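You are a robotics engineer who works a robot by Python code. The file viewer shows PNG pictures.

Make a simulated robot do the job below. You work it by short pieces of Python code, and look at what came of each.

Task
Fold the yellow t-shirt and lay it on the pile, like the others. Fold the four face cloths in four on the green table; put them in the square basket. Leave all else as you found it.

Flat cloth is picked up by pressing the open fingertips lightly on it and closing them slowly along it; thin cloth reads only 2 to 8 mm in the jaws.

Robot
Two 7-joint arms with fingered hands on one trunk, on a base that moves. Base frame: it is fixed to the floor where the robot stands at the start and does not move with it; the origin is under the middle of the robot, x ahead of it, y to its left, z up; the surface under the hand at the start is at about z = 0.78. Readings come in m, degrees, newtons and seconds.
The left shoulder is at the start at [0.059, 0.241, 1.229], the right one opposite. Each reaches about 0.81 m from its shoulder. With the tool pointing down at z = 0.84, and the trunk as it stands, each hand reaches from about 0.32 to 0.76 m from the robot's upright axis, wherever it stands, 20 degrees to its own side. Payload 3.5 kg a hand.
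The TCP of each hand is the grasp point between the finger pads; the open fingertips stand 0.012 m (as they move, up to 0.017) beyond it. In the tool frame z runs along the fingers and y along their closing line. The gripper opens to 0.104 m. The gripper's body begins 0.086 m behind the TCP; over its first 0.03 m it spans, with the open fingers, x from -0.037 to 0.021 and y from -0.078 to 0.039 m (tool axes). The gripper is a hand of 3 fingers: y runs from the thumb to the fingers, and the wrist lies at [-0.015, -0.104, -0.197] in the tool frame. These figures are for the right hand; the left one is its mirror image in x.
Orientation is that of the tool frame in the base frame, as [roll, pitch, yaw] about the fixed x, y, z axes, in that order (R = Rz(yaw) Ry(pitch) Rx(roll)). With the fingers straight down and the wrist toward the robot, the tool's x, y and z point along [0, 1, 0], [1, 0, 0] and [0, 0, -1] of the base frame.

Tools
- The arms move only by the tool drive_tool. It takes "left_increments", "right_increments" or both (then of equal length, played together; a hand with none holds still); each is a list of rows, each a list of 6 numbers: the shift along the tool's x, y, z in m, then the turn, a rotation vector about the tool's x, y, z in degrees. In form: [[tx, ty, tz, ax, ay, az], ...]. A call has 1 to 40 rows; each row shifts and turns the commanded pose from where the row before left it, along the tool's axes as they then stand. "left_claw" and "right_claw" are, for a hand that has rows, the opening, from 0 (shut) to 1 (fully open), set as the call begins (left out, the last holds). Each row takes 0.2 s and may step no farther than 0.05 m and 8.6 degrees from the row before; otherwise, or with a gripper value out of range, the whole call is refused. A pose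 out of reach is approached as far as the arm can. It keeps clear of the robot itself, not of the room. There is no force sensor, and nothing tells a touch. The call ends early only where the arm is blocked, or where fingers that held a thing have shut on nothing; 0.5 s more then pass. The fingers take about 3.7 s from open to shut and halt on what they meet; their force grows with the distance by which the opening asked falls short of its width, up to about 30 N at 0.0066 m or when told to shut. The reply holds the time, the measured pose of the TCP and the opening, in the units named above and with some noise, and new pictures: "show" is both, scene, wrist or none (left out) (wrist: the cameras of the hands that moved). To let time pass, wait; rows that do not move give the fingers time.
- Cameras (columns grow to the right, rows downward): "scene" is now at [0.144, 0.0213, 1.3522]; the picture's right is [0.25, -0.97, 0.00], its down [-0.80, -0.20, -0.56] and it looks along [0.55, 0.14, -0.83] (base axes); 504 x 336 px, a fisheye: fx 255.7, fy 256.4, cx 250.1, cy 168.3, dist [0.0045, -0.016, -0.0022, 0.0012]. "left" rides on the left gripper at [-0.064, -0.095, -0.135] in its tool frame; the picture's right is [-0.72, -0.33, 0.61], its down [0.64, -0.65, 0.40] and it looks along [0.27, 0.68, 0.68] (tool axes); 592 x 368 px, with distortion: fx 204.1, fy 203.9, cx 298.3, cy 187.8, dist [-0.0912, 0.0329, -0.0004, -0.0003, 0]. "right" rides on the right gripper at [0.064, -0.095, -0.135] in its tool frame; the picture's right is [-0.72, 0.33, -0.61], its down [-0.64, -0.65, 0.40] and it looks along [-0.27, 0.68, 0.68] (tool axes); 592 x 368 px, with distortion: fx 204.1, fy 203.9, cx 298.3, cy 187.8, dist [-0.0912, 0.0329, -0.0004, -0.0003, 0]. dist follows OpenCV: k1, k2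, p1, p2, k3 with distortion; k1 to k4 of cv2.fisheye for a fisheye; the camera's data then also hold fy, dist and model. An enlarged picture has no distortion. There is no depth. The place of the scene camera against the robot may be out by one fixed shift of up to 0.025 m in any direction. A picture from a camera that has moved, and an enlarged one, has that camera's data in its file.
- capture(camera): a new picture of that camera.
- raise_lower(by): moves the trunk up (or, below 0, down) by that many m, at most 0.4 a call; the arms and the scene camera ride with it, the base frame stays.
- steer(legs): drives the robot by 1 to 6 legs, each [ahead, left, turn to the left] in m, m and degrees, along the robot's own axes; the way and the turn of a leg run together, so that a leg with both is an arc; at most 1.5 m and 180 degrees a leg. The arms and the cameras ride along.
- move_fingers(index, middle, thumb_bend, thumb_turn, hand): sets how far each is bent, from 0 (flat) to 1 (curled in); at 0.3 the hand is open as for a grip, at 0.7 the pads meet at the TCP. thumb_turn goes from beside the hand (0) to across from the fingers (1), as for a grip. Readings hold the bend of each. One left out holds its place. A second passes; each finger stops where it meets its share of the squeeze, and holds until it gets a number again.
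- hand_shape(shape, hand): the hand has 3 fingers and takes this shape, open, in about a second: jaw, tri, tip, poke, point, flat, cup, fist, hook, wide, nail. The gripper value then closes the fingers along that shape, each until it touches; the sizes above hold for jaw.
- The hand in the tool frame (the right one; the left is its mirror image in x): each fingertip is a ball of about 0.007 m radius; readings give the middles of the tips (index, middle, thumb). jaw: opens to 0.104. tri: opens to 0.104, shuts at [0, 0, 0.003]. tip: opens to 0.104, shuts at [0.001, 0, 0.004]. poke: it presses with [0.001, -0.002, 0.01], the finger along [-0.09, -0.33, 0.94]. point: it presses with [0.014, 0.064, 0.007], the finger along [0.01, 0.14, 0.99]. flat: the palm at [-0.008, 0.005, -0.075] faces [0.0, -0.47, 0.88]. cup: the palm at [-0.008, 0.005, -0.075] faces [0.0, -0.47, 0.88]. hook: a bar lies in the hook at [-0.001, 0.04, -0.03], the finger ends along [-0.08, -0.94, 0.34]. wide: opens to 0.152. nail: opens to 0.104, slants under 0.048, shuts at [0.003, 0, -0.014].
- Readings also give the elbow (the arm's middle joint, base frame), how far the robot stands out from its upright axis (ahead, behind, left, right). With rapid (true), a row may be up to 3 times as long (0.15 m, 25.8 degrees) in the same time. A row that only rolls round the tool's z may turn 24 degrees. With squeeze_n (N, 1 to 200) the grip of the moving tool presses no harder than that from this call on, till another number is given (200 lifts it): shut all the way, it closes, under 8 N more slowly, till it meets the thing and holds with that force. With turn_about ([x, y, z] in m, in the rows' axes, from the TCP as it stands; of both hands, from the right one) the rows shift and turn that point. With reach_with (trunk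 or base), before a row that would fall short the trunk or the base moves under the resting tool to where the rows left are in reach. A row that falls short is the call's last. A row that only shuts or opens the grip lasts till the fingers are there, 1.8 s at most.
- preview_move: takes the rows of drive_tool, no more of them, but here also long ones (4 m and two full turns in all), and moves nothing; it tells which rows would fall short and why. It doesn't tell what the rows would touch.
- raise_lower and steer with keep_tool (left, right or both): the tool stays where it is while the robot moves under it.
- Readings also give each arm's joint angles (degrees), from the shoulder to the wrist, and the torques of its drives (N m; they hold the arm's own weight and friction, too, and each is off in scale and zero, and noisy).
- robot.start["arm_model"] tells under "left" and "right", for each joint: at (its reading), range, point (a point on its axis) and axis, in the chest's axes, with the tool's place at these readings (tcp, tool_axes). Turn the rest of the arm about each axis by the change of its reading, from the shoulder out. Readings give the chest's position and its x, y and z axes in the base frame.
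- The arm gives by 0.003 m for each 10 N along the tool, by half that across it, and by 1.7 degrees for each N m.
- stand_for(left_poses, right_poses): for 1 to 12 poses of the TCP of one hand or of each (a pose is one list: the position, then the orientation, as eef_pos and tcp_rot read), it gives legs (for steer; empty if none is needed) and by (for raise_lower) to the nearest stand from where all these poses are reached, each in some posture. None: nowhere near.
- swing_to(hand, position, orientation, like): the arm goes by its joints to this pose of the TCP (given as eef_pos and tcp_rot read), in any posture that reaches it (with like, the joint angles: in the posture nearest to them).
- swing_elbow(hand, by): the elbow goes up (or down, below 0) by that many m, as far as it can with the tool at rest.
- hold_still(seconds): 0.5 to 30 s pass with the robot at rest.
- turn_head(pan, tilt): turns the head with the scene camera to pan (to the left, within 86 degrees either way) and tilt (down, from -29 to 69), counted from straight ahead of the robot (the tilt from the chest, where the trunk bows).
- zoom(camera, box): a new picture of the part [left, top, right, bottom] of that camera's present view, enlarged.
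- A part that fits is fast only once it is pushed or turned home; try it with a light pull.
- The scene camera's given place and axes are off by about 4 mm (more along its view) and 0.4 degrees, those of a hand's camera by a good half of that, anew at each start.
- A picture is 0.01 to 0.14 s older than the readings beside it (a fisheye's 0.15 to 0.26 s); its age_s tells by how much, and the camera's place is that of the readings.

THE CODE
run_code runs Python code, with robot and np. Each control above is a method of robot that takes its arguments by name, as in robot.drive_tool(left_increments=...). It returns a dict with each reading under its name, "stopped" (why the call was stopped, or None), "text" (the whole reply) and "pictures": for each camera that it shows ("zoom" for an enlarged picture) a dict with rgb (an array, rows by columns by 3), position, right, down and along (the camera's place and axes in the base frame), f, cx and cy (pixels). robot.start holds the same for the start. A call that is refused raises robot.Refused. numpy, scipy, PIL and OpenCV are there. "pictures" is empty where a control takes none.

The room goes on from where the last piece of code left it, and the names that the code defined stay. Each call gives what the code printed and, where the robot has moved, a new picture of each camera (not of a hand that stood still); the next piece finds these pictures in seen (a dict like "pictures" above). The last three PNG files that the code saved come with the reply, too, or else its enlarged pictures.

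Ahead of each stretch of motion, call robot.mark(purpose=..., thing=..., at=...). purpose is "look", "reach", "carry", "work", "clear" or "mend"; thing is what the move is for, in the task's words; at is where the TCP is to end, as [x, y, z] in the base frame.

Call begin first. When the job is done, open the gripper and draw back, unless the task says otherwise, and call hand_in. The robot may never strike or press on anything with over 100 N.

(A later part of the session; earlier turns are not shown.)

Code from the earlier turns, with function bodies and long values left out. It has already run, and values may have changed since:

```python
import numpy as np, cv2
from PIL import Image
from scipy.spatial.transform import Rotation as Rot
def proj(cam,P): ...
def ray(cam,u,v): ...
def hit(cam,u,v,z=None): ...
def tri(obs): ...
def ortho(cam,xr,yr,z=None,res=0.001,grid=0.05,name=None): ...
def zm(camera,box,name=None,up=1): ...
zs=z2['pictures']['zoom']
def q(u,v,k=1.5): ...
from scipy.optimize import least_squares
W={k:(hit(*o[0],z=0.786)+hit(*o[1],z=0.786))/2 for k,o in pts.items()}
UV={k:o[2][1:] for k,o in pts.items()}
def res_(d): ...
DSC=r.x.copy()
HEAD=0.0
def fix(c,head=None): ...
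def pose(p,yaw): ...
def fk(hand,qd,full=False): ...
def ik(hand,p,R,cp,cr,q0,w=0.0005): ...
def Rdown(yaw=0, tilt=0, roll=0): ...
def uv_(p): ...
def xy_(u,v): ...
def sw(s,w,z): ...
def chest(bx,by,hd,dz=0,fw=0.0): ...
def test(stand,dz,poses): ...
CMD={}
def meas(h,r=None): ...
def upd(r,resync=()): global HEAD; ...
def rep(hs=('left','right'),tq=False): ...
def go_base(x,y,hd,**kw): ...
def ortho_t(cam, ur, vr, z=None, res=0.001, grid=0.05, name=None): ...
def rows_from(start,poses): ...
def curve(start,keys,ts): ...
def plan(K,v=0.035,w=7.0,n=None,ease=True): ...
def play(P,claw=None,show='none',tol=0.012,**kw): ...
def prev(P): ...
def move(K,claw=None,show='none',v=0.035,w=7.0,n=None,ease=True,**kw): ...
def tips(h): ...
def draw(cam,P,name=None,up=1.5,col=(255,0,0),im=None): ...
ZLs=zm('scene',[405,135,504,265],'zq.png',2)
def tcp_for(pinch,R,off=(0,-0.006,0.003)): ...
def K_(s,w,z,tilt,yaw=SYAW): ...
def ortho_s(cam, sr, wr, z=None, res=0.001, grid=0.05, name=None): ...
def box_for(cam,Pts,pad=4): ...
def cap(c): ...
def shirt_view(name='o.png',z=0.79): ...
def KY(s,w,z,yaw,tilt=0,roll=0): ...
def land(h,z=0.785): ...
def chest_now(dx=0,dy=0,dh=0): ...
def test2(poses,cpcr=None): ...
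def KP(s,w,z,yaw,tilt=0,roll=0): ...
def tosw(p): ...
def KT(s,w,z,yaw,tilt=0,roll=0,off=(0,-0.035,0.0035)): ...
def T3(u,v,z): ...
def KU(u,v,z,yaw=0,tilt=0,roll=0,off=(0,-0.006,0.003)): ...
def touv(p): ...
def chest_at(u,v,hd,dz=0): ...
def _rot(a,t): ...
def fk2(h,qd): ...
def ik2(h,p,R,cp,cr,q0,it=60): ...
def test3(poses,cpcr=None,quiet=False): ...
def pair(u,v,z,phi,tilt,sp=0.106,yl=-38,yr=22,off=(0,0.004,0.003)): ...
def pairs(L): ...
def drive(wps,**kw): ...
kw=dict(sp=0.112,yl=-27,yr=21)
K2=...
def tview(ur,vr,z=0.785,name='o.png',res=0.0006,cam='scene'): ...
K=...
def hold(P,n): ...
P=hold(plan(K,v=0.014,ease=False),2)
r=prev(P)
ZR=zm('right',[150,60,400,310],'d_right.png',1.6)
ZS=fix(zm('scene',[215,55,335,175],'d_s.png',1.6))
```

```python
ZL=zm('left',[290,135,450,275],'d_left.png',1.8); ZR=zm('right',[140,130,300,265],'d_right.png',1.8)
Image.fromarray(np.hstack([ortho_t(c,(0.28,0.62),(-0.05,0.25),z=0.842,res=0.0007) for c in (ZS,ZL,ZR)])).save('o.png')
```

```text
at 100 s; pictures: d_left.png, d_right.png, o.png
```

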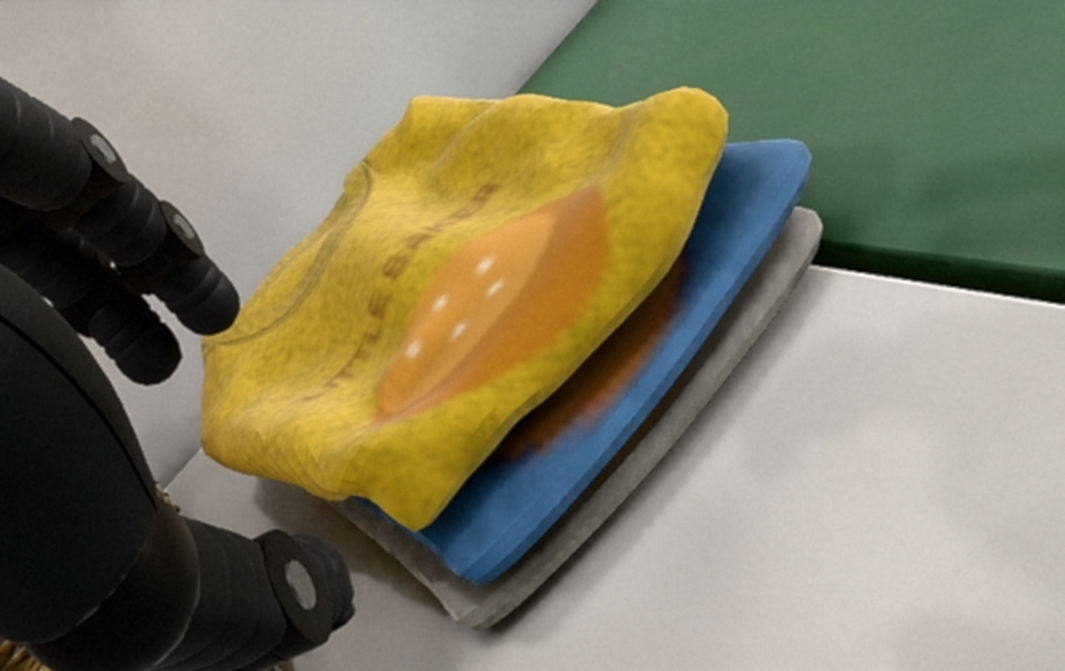

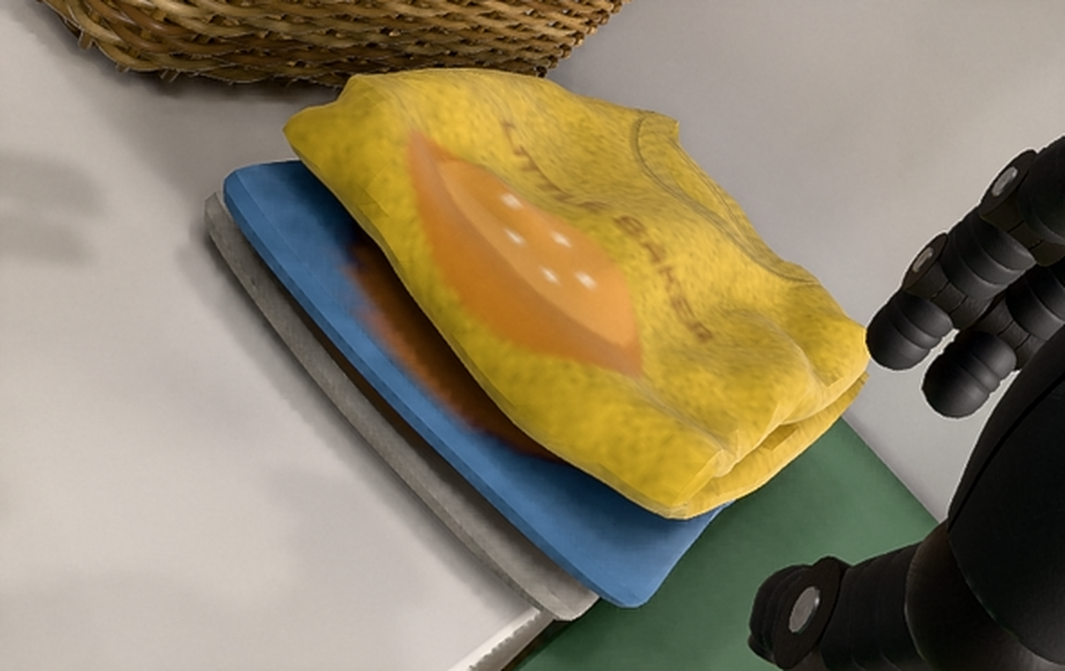

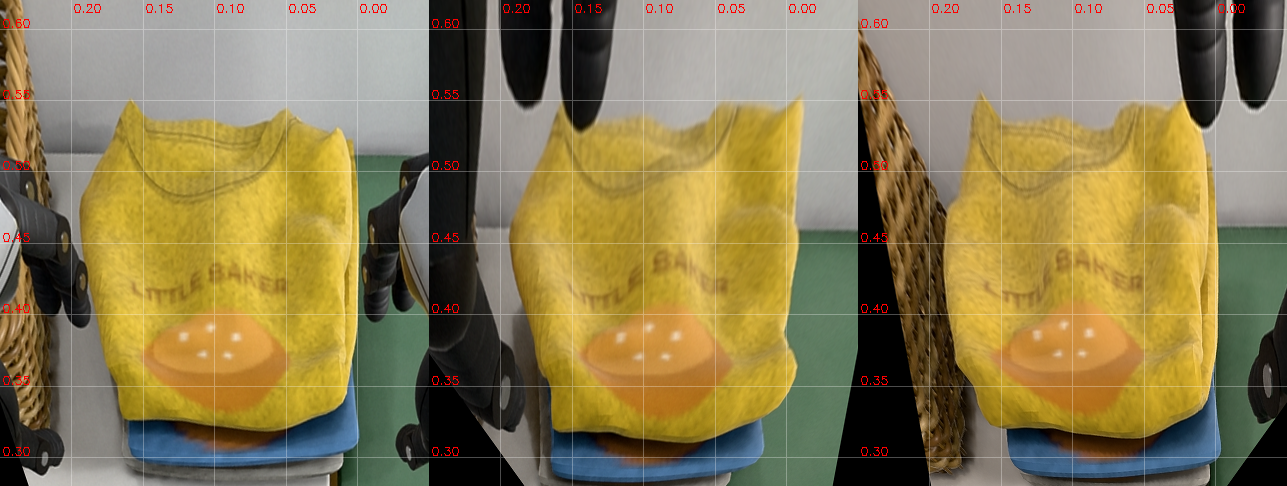

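```python
ZLs=fix(ZLs,15.1)
robot.mark(purpose='reach',thing='face cloths',at=T3(.305,-.645,.79).tolist())
r=drive([(-.272,-.16,0),(-.215,-.50,0)])
r=upd(robot.turn_head(pan=-10,tilt=52)); rep()
```

```text
base uv [-0.217 -0.498] -0.4
left [0.7135 0.0834 0.9308] off [ 0.  -0.1  0. ] rot 0.0 gap 0.0477 q [22, 26, -20, 126, 18, -62, 15] elb [0.294, 0.16, 0.915]
right [ 0.7833 -0.0969  0.9309] off [ 0.  -0.2  0.2] rot 0.0 gap 0.0465 q [58, 34, -70, 120, 3, -67, 64] elb [0.658, -0.503, 1.013]
t 104.7 base [0.2635, -0.2371, 19.5] chest [0.3121, -0.2178, 1.1807] [0.9308, 0.334, -0.1485]
at 105 s; pictures: scene, right, left
```

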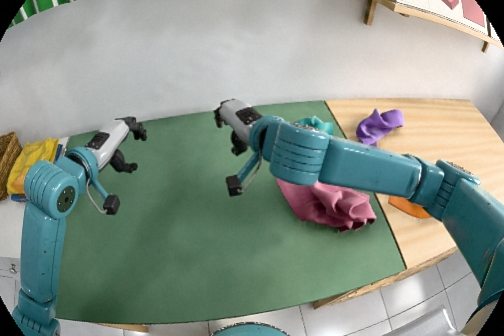

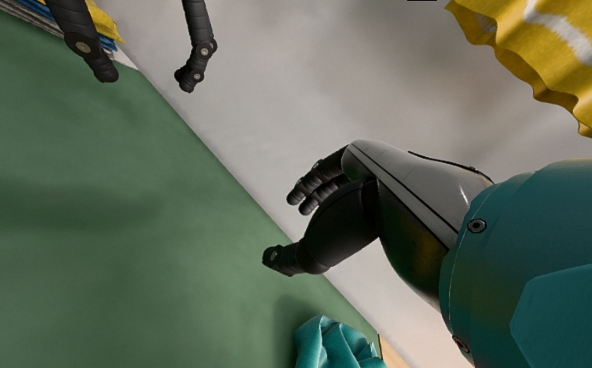

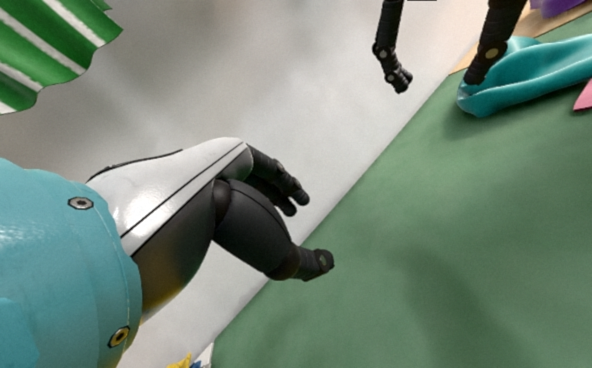

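```python
ZA=fix(zm('scene',[272,150,384,250],'d_s.png',2))
ortho_t(ZLs,(0.08,0.58),(-1.15,-0.6),z=0.787,res=0.0006,name='o.png');
```

```text
at 105 s; pictures: d_s.png, o.png
```

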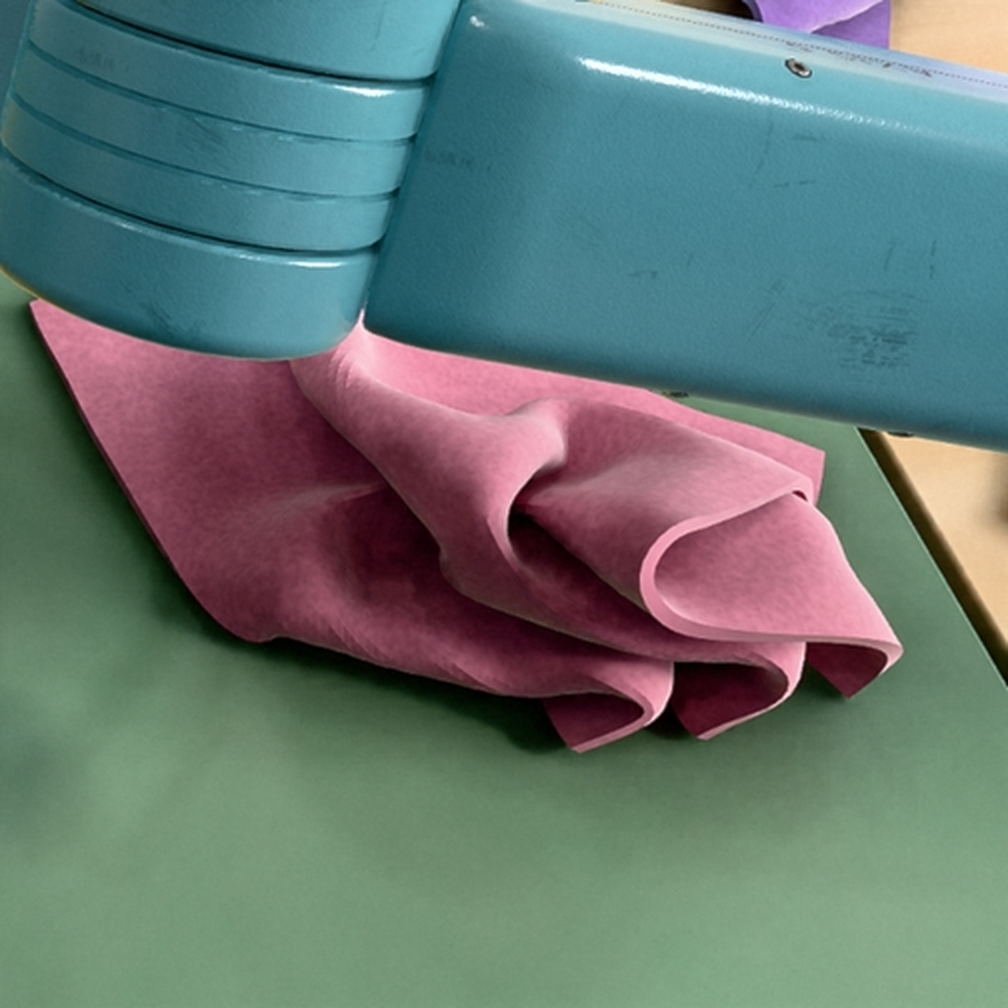

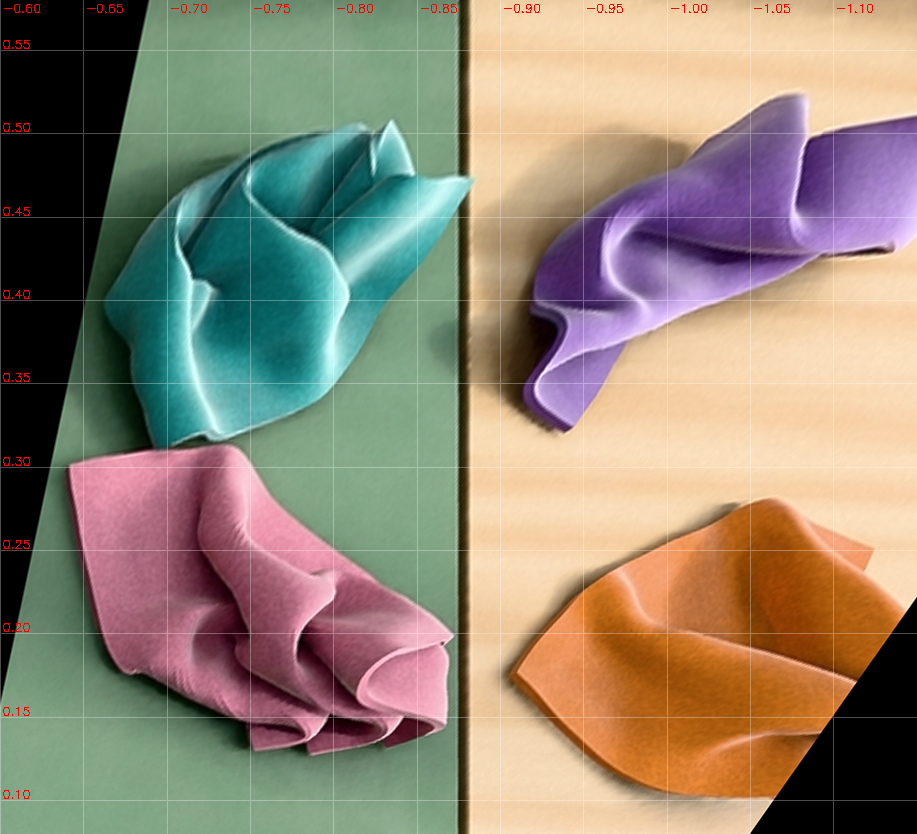

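```python
def H(c,u,v,k,z=0.784): return touv(hit(c,*q(u,v,k),z))[0]
for n,(u,v) in dict(A=(33,302),D=(825,452),Dedge=(700,413),Dedge2=(560,375),Dc=(818,500),B=(578,752)).items(): print(n,H(ZA,u,v,2))
for n,o in dict(ridge=[(ZA,*q(805,490,2)),(ZLs,*q(480,605,2))],C=[(ZA,*q(901,648,2)),(ZLs,*q(522,703,2))],A=[(ZA,*q(33,302,2)),(ZLs,*q(20,388,2))],loop=[(ZA,*q(643,575,2)),(ZLs,*q(399,638,2))]).items():
    p,e=tri(o); print(n,touv(p),np.round(e,3))
def KC(u,v,z,yaw=0,tilt=0,roll=0): return KU(u,v,z,yaw,tilt,roll,off=(0,0,0))
K={'left':[KC(.29,-.52,.91,-22,12),KC(.287,-.655,.84,-20,0)],'right':[KC(.27,-.74,.93,-10,12),KC(.215,-.835,.865,-35,0)]}
P=plan(K); prev(P)
prev(plan({h:K[h]+[(K[h][-1][0]*[1,1,0]+[0,0,.79],K[h][-1][1])] for h in K}));
```

```text
A [ 0.307 -0.65   0.784]
D [ 0.21  -0.873  0.784]
Dedge [ 0.23  -0.842  0.784]
Dedge2 [ 0.251 -0.805  0.784]
Dc [ 0.195 -0.863  0.784]
B [ 0.133 -0.761  0.784]
ridge [[ 0.186 -0.843  0.811]] [0. 0.]
C [[ 0.14  -0.854  0.798]] [0.001 0.001]
A [[ 0.311 -0.652  0.775]] [0.001 0.001]
loop [[ 0.157 -0.777  0.827]] [0.004 0.004]
12 rows: every row is in reach
left fingertips at the last pose, as now bent (base frame): [[0.822, -0.219, 0.836], [0.821, -0.202, 0.836], [0.759, -0.213, 0.837]]
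right fingertips at the last pose, as now bent (base frame): [[0.815, -0.409, 0.861], [0.811, -0.425, 0.861], [0.754, -0.399, 0.862]]
14 rows: every row is in reach
left fingertips at the last pose, as now bent (base frame): [[0.822, -0.219, 0.786], [0.821, -0.202, 0.786], [0.759, -0.213, 0.787]]
right fingertips at the last pose, as now bent (base frame): [[0.815, -0.409, 0.786], [0.811, -0.425, 0.786], [0.754, -0.399, 0.787]]
at 105 s; pictures: scene
```

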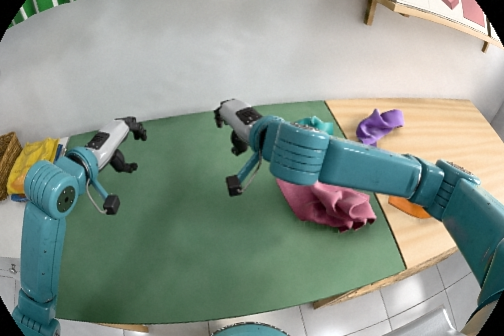

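```python
robot.mark(purpose='reach',thing='pink face cloth',at=T3(.21,-.855,.79).tolist())
K={'left':[KC(.29,-.44,.92,-24,16),KC(.29,-.55,.88,-25,4)],'right':[KC(.27,-.74,.93,-8,12),KC(.215,-.85,.86,-28,0)]}
P=plan(K); r=prev(P)
if 'short' not in r['text']:
    play(P,claw={'left':0.36,'right':0.30}); rep()
def wz(h,Pts,name=None,up=1.6,pad=40,marks=None):
    c=cap(h); z=zm(h,box_for(c,Pts,pad))
    if name: draw(z,marks if marks is not None else land(h,0.783),name,up=up)
    return z
ZR=wz('right',[T3(.2,-.87,.78),T3(.24,-.8,.78),T3(.14,-.85,.8)],'d_right.png',pad=20)
ortho_t(ZR,(0.08,0.34),(-.93,-.68),z=0.784,res=0.0004,name='o.png');
```

```text
12 rows: every row is in reach
left fingertips at the last pose, as now bent (base frame): [[0.788, -0.122, 0.878], [0.789, -0.105, 0.878], [0.726, -0.11, 0.875]]
right fingertips at the last pose, as now bent (base frame): [[0.82, -0.419, 0.856], [0.818, -0.436, 0.856], [0.758, -0.416, 0.857]]
left [ 0.7581 -0.1136  0.8799] off [ 0.2 -0.2 -0.1] rot 0.2 gap 0.0369 q [49, 3, -53, 99, 13, -85, 35] elb [0.448, 0.08, 0.958]
right [ 0.7894 -0.4211  0.8602] off [-0.1 -0.   0.2] rot 0.2 gap 0.0304 q [43, 74, -56, 130, 29, -80, 87] elb [0.578, -0.678, 1.0969]
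t 107.7 base [0.2635, -0.2371, 19.5] chest [0.3122, -0.2176, 1.1805] [0.9308, 0.334, -0.1487]
at 108 s; pictures: scene, right, left, d_right.png, o.png
```

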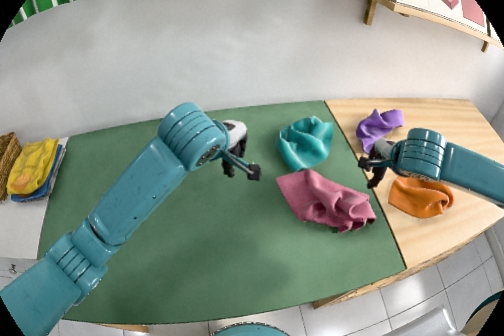

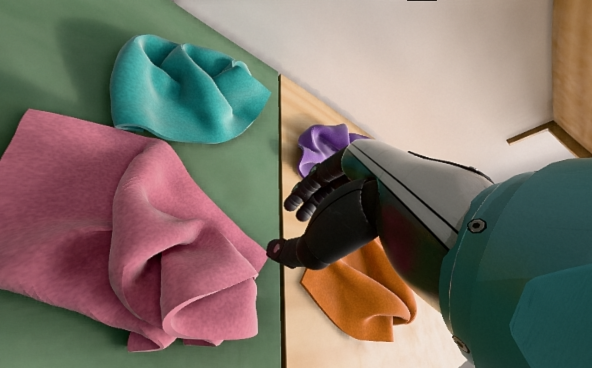

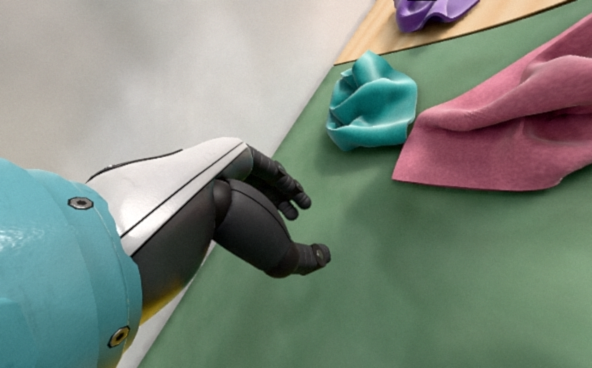

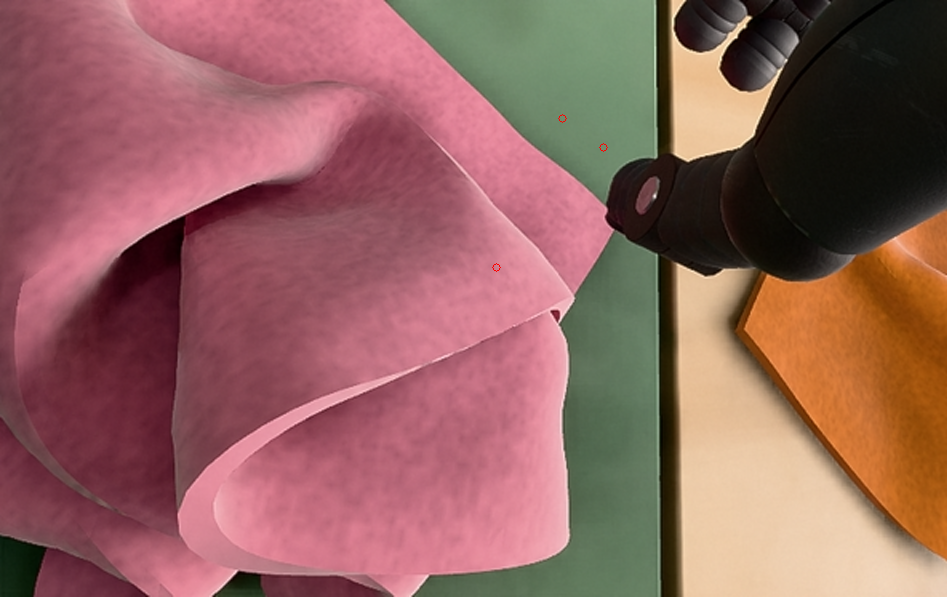

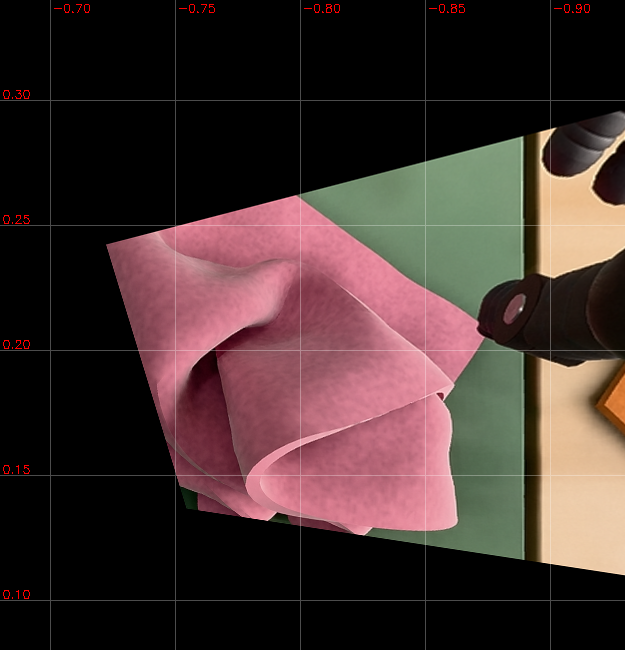

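```python
def dirv(a): return np.array([np.cos(np.radians(a)),np.sin(np.radians(a))])
def go(K,claw=None,**kw):
    pk={k:kw.pop(k) for k in('v','w','n','ease') if k in kw}; nh=kw.pop('wait',0)
    P=plan(K,**pk)
    if nh: P=hold(P,nh)
    N=len(next(iter(P.values()))); idx=np.unique(np.linspace(0,N-1,min(N,40)).round().astype(int))
    t=robot.preview_move(**{h+'_increments':rows_from(CMD[h],[P[h][i] for i in idx]) for h in P})['text']
    if 'every row is in reach' not in t: print(N,t.split('fingertips')[0]); raise RuntimeError('preview')
    return play(P,claw,**kw)
E=np.array([.2183,-.860]); n=dirv(-35)
c=E+n*(0.011-0.022)
go({'right':[KC(*(c+0.012*n),.812,-35),KC(*(c+0.003*n),.799,-35),KC(*c,.7895,-35)]},v=0.013); rep(('right',),tq=True)
ZR0=zm('right',[215,170,335,290],'d_right0.png',1.4)
go({'right':[KC(*(c-0.006*n),.7895,-35)]},n=6,ease=False,claw={'right':0}); rep(('right',),tq=True)
ZR=zm('right',[215,170,335,290],'d_right.png',1.4)
```

```text
right [ 0.7857 -0.426   0.7933] off [0.3 0.5 3.8] rot 0.2 gap 0.0306 q [37, 67, -59, 123, 19, -79, 95] elb [0.577, -0.664, 1.061]
   tq [3.69, 6.28, 2.16, 2.0, 0.09, 0.26, 0.1] tips [[0.0056, 0.0219, 0.0034], [-0.0105, 0.0225, 0.0036], [-0.0014, -0.0227, 0.0033]] bend [0.58, 0.58, 0.58, 1.0]
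t 109.9 base [0.2635, -0.2371, 19.5] chest [0.3116, -0.2176, 1.1806] [0.9309, 0.334, -0.1482]
right [ 0.7794 -0.4241  0.7928] off [-0.2  0.8  3.3] rot 0.2 gap 0.0015 q [36, 67, -59, 124, 19, -80, 96] elb [0.576, -0.664, 1.06]
   tq [4.51, 5.92, 2.35, 0.88, -0.48, 0.16, 0.25] tips [[0.006, -0.0003, 0.0034], [-0.01, 0.0014, 0.0039], [-0.0007, -0.0147, 0.0026]] bend [0.71, 0.71, 0.64, 1.0]
t 111.6 base [0.2634, -0.2371, 19.5] chest [0.3113, -0.2176, 1.1805] [0.9309, 0.3339, -0.1481]
at 112 s; pictures: scene, right, d_right0.png, d_right.png
```

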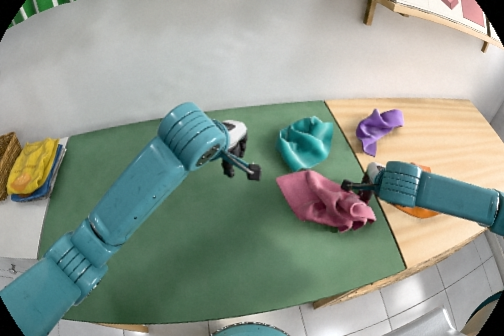

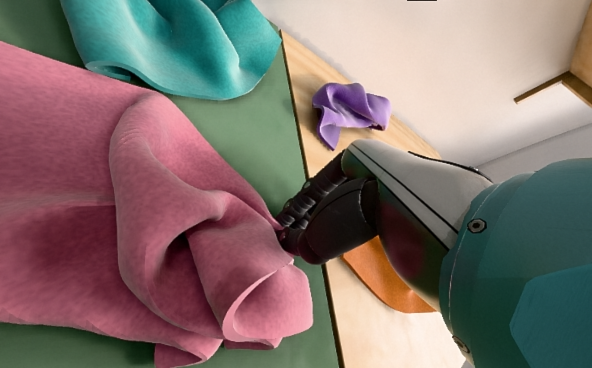

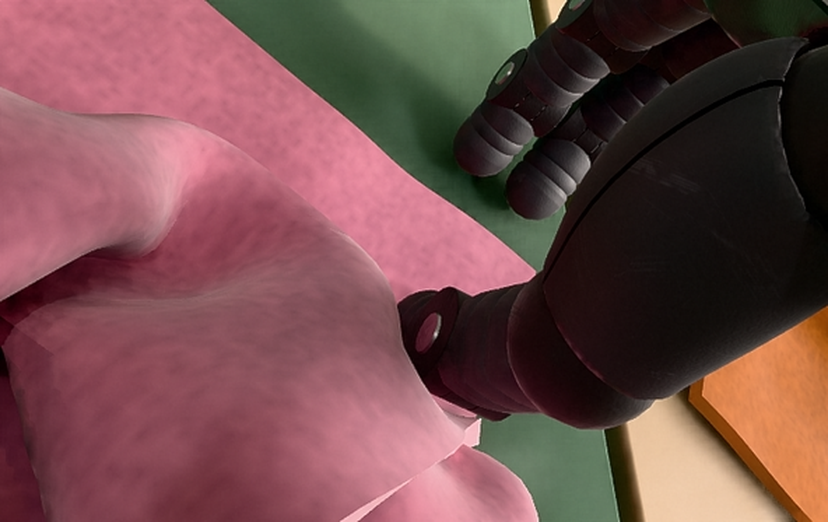

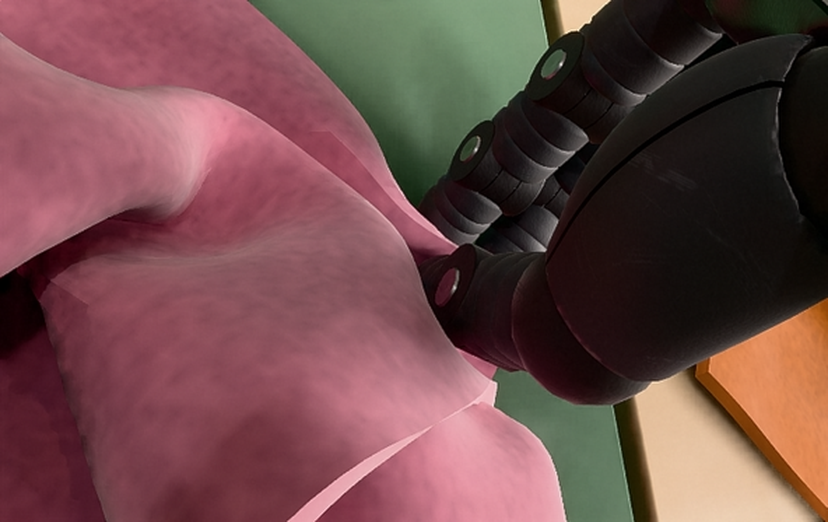

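```python
ZL=wz('left',[T3(.305,-.645,.78),T3(.31,-.72,.78),T3(.24,-.66,.78),T3(.35,-.68,.78)],'d_left.png',pad=15)
c=cap('scene'); ZS=fix(zm('scene',box_for(c,[T3(.22,-.62,.78),T3(.36,-.76,.78),T3(.36,-.62,.78),T3(.22,-.76,.78)])))
Image.fromarray(np.hstack([ortho_t(x,(0.22,0.36),(-.76,-.61),z=0.784,res=0.0003,grid=0.02) for x in (ZL,ZS)])).save('o.png')
```

```text
at 112 s; pictures: d_left.png, o.png
```

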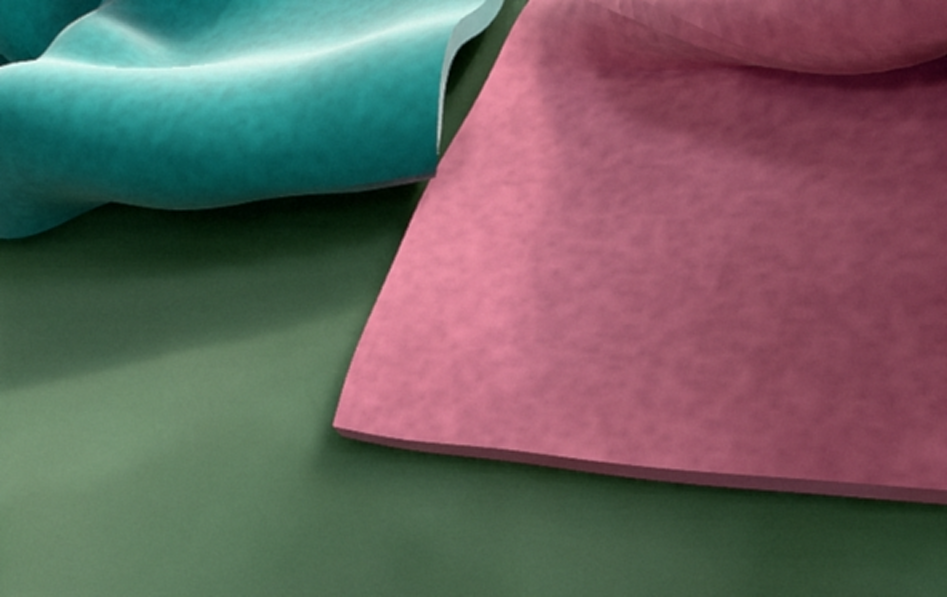

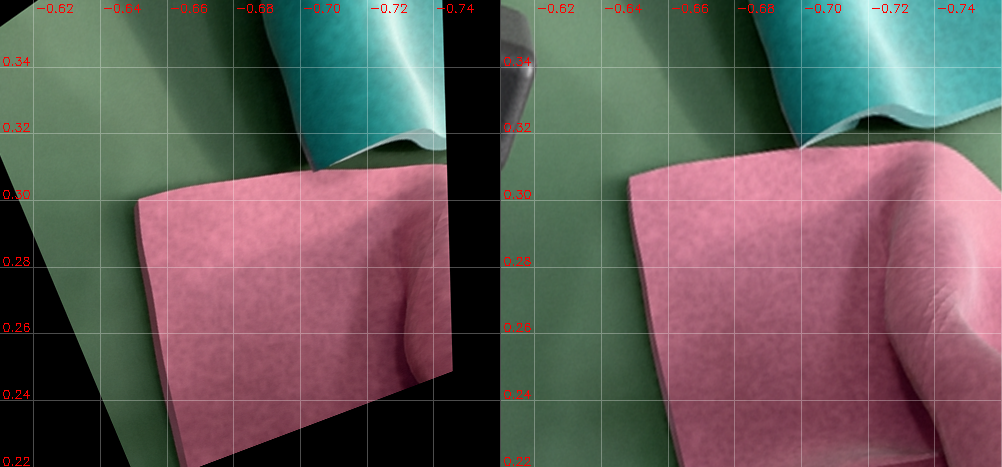

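```python
E=np.array([.303,-.668]); n=dirv(0); c=E+n*(0.011-0.0255)
go({'left':[KC(c[0],c[1]+.02,.84,-8),KC(*c,.805,0),KC(*c,.7895,0)],'right':[KU(.212,-.848,.83,-10),KU(.215,-.845,.845,12),KU(.215,-.845,.85,15)]},v=0.025); rep(tq=True)
go({'left':[KC(*(c-0.008*n),.7895,0)]},n=7,ease=False,claw={'left':0}); rep(('left',),tq=True)
ZL=zm('left',[260,170,380,290],'d_left.png',1.4);ZR=zm('right',[170,130,345,320],'d_right.png',1.4)
```

```text
left [ 0.7969 -0.226   0.7935] off [ 0.3 -1.1  4. ] rot 0.1 gap 0.037 q [65, -22, -83, 51, 17, -76, 79] elb [0.51, -0.041, 1.032]
   tq [9.84, -3.17, 2.63, 2.41, 0.1, 0.06, 0.03] tips [[-0.0062, 0.026, 0.0044], [0.0112, 0.0258, 0.0038], [0.0008, -0.0264, 0.0028]] bend [0.55, 0.55, 0.55, 1.0]
right [ 0.7927 -0.413   0.8531] off [-0.  -0.1  0.1] rot 0.3 gap 0.0 q [45, 83, -59, 122, 49, -42, 38] elb [0.558, -0.7, 1.136]
   tq [6.8, 7.86, 4.73, 2.73, -0.3, 0.51, 0.22] tips [[0.0062, 0.0015, 0.003], [-0.01, -0.0008, 0.0038], [0.0011, -0.0134, 0.0032]] bend [0.71, 0.72, 0.65, 1.0]
t 114.3 base [0.2635, -0.2371, 19.5] chest [0.3121, -0.2176, 1.1798] [0.9307, 0.334, -0.1491]
left [ 0.7891 -0.2294  0.7931] off [-0.  -1.8  3.6] rot 0.1 gap 0.0025 q [66, -22, -86, 53, 19, -77, 81] elb [0.51, -0.038, 1.033]
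   tq [10.21, -2.68, 2.69, 1.65, -0.4, 0.31, 0.15] tips [[-0.004, -0.0013, 0.0028], [0.0119, 0.0005, 0.0019], [0.0012, -0.0156, 0.0021]] bend [0.72, 0.72, 0.62, 1.0]
t 116.3 base [0.2634, -0.2372, 19.5] chest [0.3113, -0.218, 1.1804] [0.9309, 0.3339, -0.148]
at 117 s; pictures: scene, right, left, d_left.png, d_right.png
```

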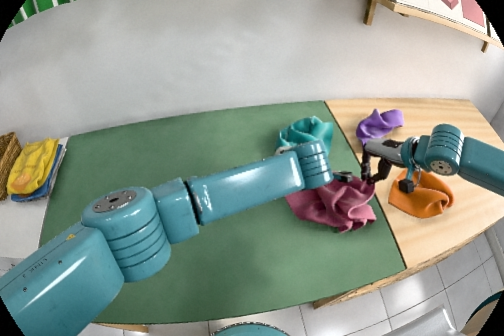

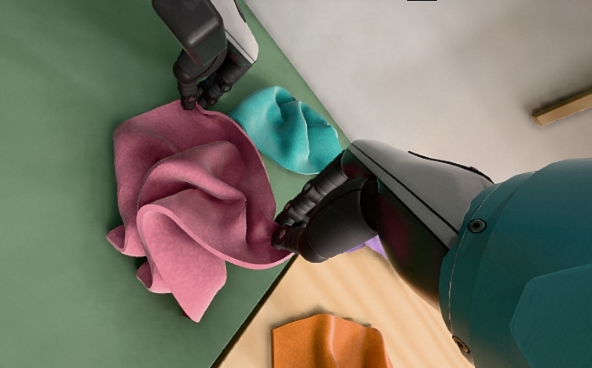

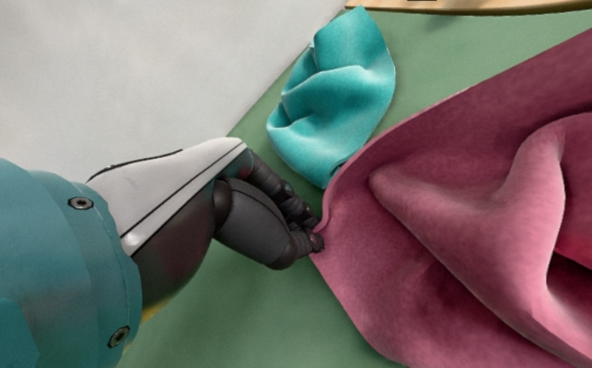

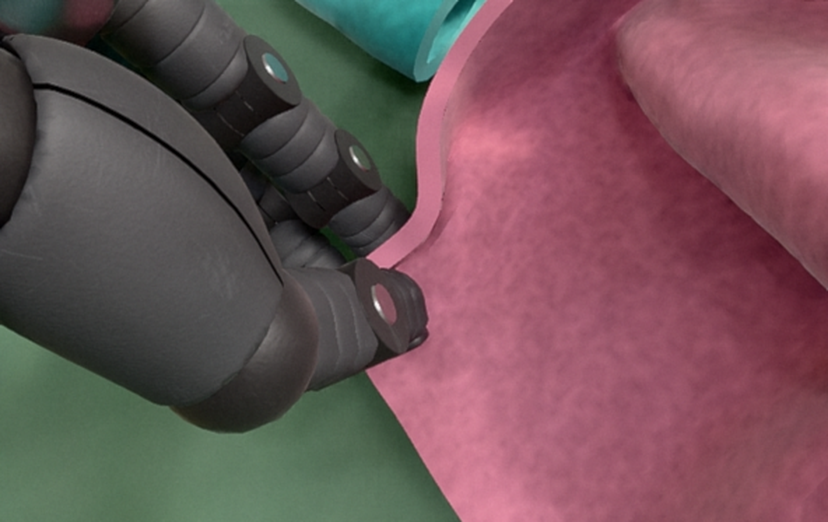

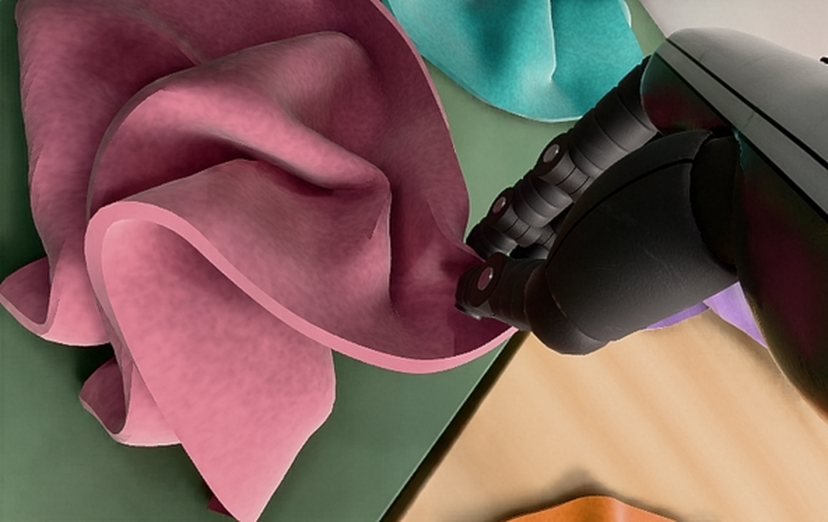

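```python
def pr(u,v,z,phi=0,tilt=0,sp=0.2,yl=-15,yr=15,off=(0,-0.006,0.003)): return (u,v,z,phi,tilt,dict(sp=sp,yl=yl,yr=yr,off=off))
robot.mark(purpose='work',thing='pink face cloth',at=T3(.30,-.46,1.08).tolist())
print(touv(tips('left')),touv(tips('right')))
K=pairs([pr(.245,-.745,.89,-18,6,.19,10,30),pr(.25,-.68,1.0,-10,20,.195,-5,20),pr(.29,-.56,1.075,-3,32,.205),pr(.30,-.46,1.08,0,35,.21)])
go(K,v=0.035); rep()
ZS=fix(zm('scene',[110,0,330,220],'d_s.png',1.8))
```

```text
[[ 0.279 -0.674  0.79 ]
 [ 0.28  -0.658  0.791]
 [ 0.264 -0.668  0.791]] [[ 0.22  -0.837  0.85 ]
 [ 0.222 -0.854  0.85 ]
 [ 0.207 -0.846  0.85 ]]
left [0.7039 0.0737 1.0864] off [-0.2  0.1  0.5] rot 0.3 gap 0.0 q [88, 56, -76, 138, 23, -71, 74] elb [0.349, 0.3, 1.15]
right [ 0.7751 -0.1219  1.0862] off [0.1 0.4 0.3] rot 0.3 gap 0.0 q [72, 33, -60, 134, 14, -87, 62] elb [0.69, -0.491, 1.07]
t 120.4 base [0.2635, -0.2371, 19.5] chest [0.3121, -0.2175, 1.1808] [0.9308, 0.3339, -0.1485]
at 121 s; pictures: scene, right, left, d_s.png
```

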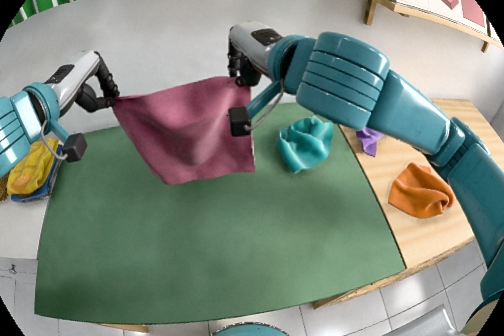

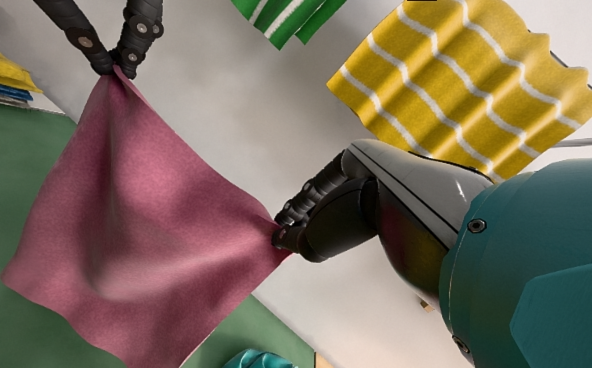

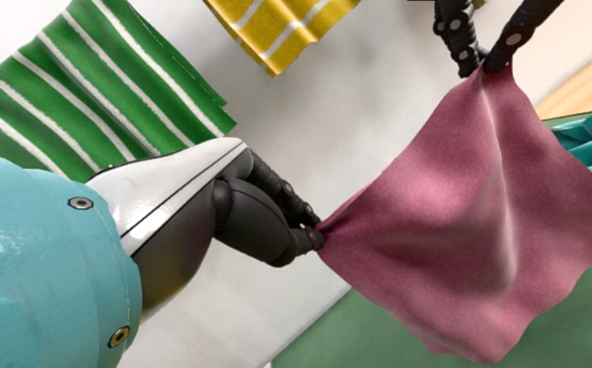

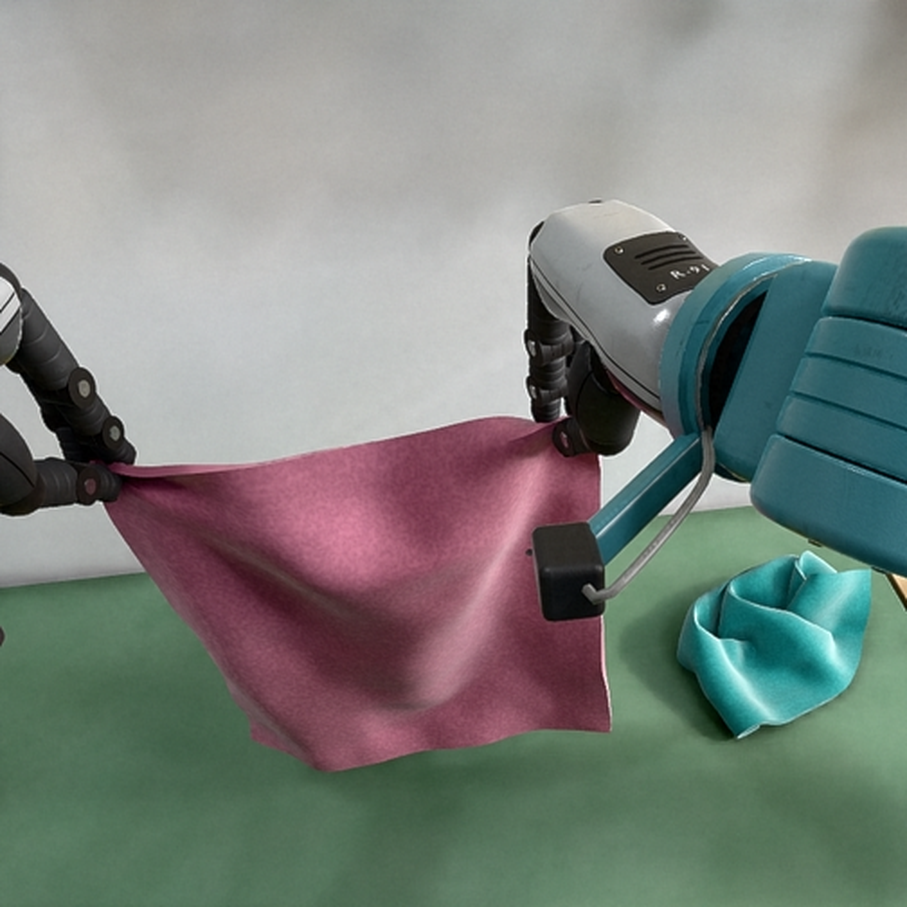

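```python
for n,o in dict(BL=[(ZS,*q(252,738,1.8)),(seen['left'],430,350)],Bm=[(ZS,*q(325,771,1.8)),(seen['right'],3,278),(seen['left'],495,363)],top=[(ZS,*q(500,416,1.8)),(seen['right'],258,200)]).items():
    p,e=tri(o); print(n,touv(p),np.round(e,3))
for z in (.83,.84,.85): print(H(ZS,610,731,1.8,z),H(ZS,252,738,1.8,z))
# check of the scene camera against the fingertips
draw(ZS,np.vstack([tips('left'),tips('right')]),'d_s.png',up=1.8,col=(255,255,0));
```

```text
BL [[ 0.314 -0.352  0.866]] [0.002 0.002]
Bm [[ 0.292 -0.395  0.842]] [0.003 0.002 0.003]
top [[ 0.291 -0.533  1.091]] [0.004 0.004]
[ 0.303 -0.592  0.83 ] [ 0.342 -0.337  0.83 ]
[ 0.296 -0.591  0.84 ] [ 0.334 -0.341  0.84 ]
[ 0.288 -0.589  0.85 ] [ 0.326 -0.345  0.85 ]
at 121 s; pictures: d_s.png
```

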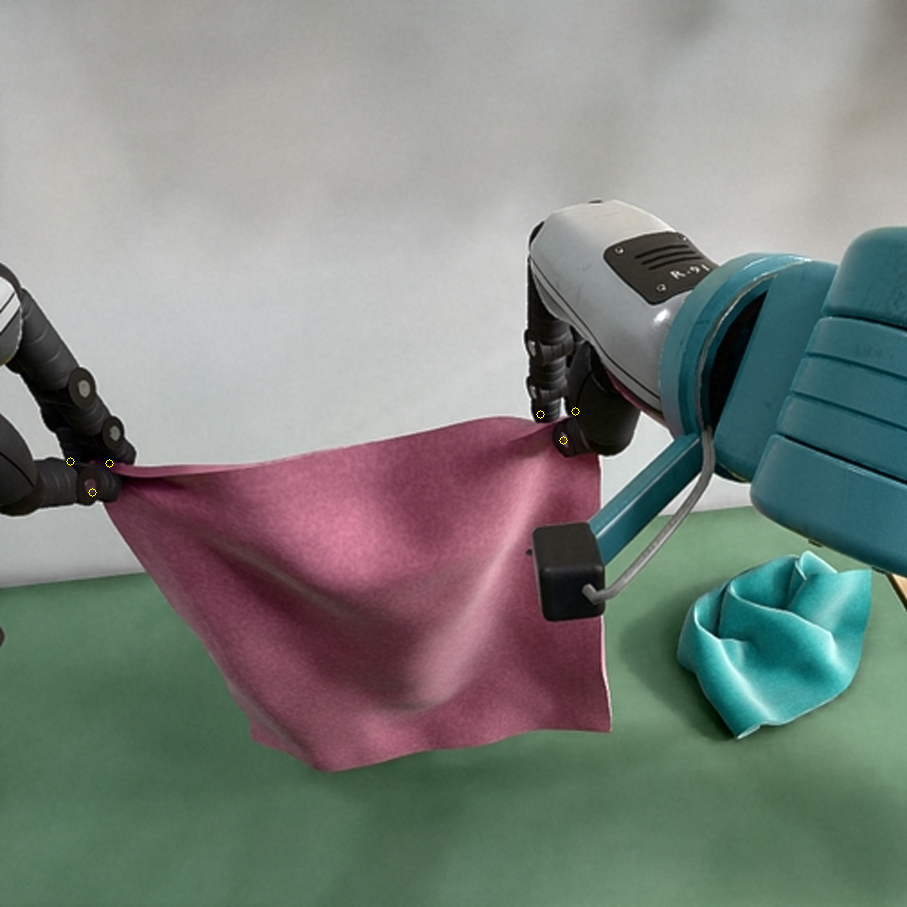

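```python
def unfix(c,head):
    c=dict(c); c['position']=c['position']-Rot.from_euler('z',head,degrees=True).apply(DSC); return c
CAL=[(zs,0.0,W[k],UV[k]) for k in W]
a_=unfix(ZA,19.5); s_=unfix(ZS,19.5)
CAL+=[(a_,19.5,T3(.300,-.651,.784),q(33,302,2)),(a_,19.5,T3(.208,-.875,.784),q(825,452,2))]
tl,tr=tips('left'),tips('right')
CAL+=[(s_,19.5,tl[0],q(123,455,1.8)),(s_,19.5,tl[2],q(108,488,1.8)),(s_,19.5,tr[0],q(546,410,1.8))]
def app(c,head,x):
    c=dict(c); Rc=np.array([c['right'],c['down'],c['along']]).T
    c['position']=c['position']+Rot.from_euler('z',head,degrees=True).apply(x[:3])+Rc@x[6:9]
    Rn=Rc@Rot.from_rotvec(x[3:6]).as_matrix(); c['right'],c['down'],c['along']=Rn.T; return c
def calfit():
    def f(x):
        e=[(proj(app(c,h,x),P)[0]-uv)/c['f']*np.linalg.norm(P-c['position'])/0.0015 for c,h,P,uv in CAL]
        return np.r_[np.concatenate(e),x[:3]/0.015,x[3:6]/0.006,x[6:9]/0.004]
    r=least_squares(f,np.zeros(9)); print(r.x.round(4),(r.fun[:-9]*1.5).round(1)); return r.x
XC=calfit()
def fix(c,head=None): return app(c,HEAD if head is None else head,XC)
ZLs=fix(unfix(ZLs,15.1),15.1)
K=pairs([pr(.272,-.46,1.045,0,30,.216),pr(.278,-.46,1.018,0,26,.217),pr(.31,-.46,.995,0,20,.217),pr(.365,-.46,.945,0,12,.217),pr(.42,-.46,.89,0,8,.217)])
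go(K,v=0.022); rep()
zc=tview((.2,.48),(-.65,-.28),z=0.784)
```

```text
[ 0.0062 -0.0001 -0.0082 -0.0045  0.006  -0.0064  0.005   0.0015 -0.0013] [ 0.2  1.5  0.8 -1.6 -1.  -0.2  1.  -3.9 -0.3  3.   2.5  0.1 -3.1  0.6
  1.  -0.6  2.7  1.7 -1.  -1.  -0.6  1.3 -2.  -1.5  0.9  1.1]
left [0.8186 0.1182 0.894 ] off [0.5 0.3 0.2] rot 0.1 gap 0.0 q [83, 35, -86, 87, 45, -50, 50] elb [0.437, 0.243, 1.11]
right [ 0.8907 -0.0834  0.894 ] off [-0.3  0.   0.2] rot 0.2 gap 0.0 q [70, 21, -66, 82, 32, -63, 44] elb [0.687, -0.429, 1.05]
t 126.8 base [0.2635, -0.2371, 19.5] chest [0.3122, -0.2178, 1.1805] [0.9308, 0.334, -0.1487]
at 127 s; pictures: scene, right, left, o.png
```

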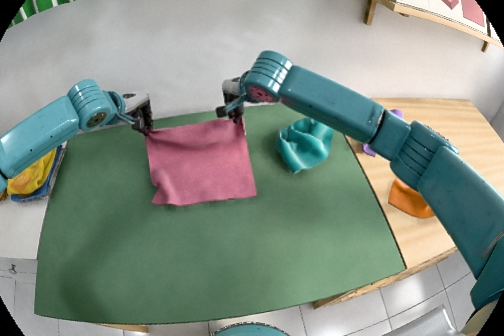

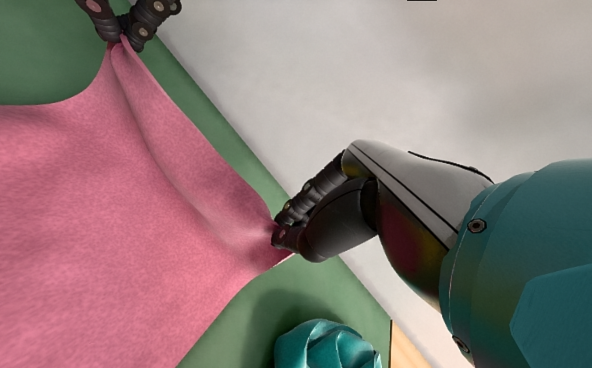

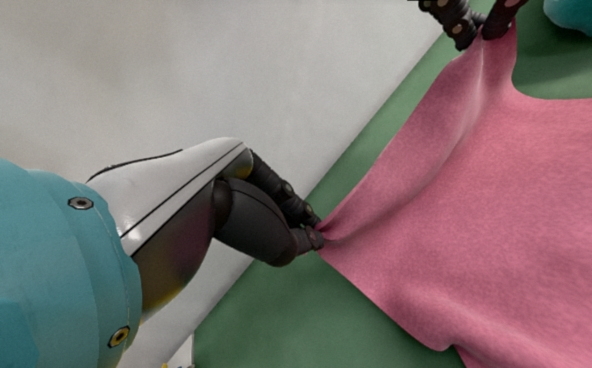

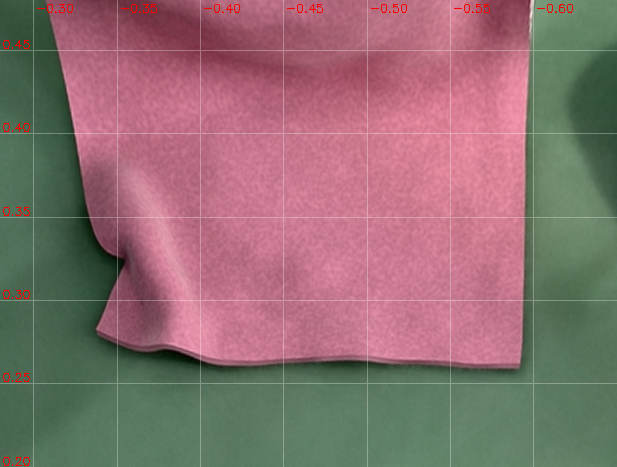

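```python
K=pairs([pr(.47,-.46,.855,0,8,.219),pr(.515,-.46,.838,0,8,.22)])
go(K,v=0.02); rep()
zc=tview((.2,.52),(-.65,-.28),z=0.784)
```

```text
left [0.9067 0.1515 0.8421] off [-0.2 -0.2  0.3] rot 0.1 gap 0.0 q [81, 14, -84, 40, 64, -34, 19] elb [0.503, 0.156, 1.088]
right [ 0.9806 -0.0528  0.842 ] off [-0.2 -0.3  0.2] rot 0.2 gap 0.0 q [77, 0, -64, 28, 45, -38, 16] elb [0.67, -0.316, 1.077]
t 128.8 base [0.2635, -0.2371, 19.5] chest [0.3121, -0.2178, 1.1805] [0.9308, 0.334, -0.1486]
at 129 s; pictures: scene, right, left, o.png
```

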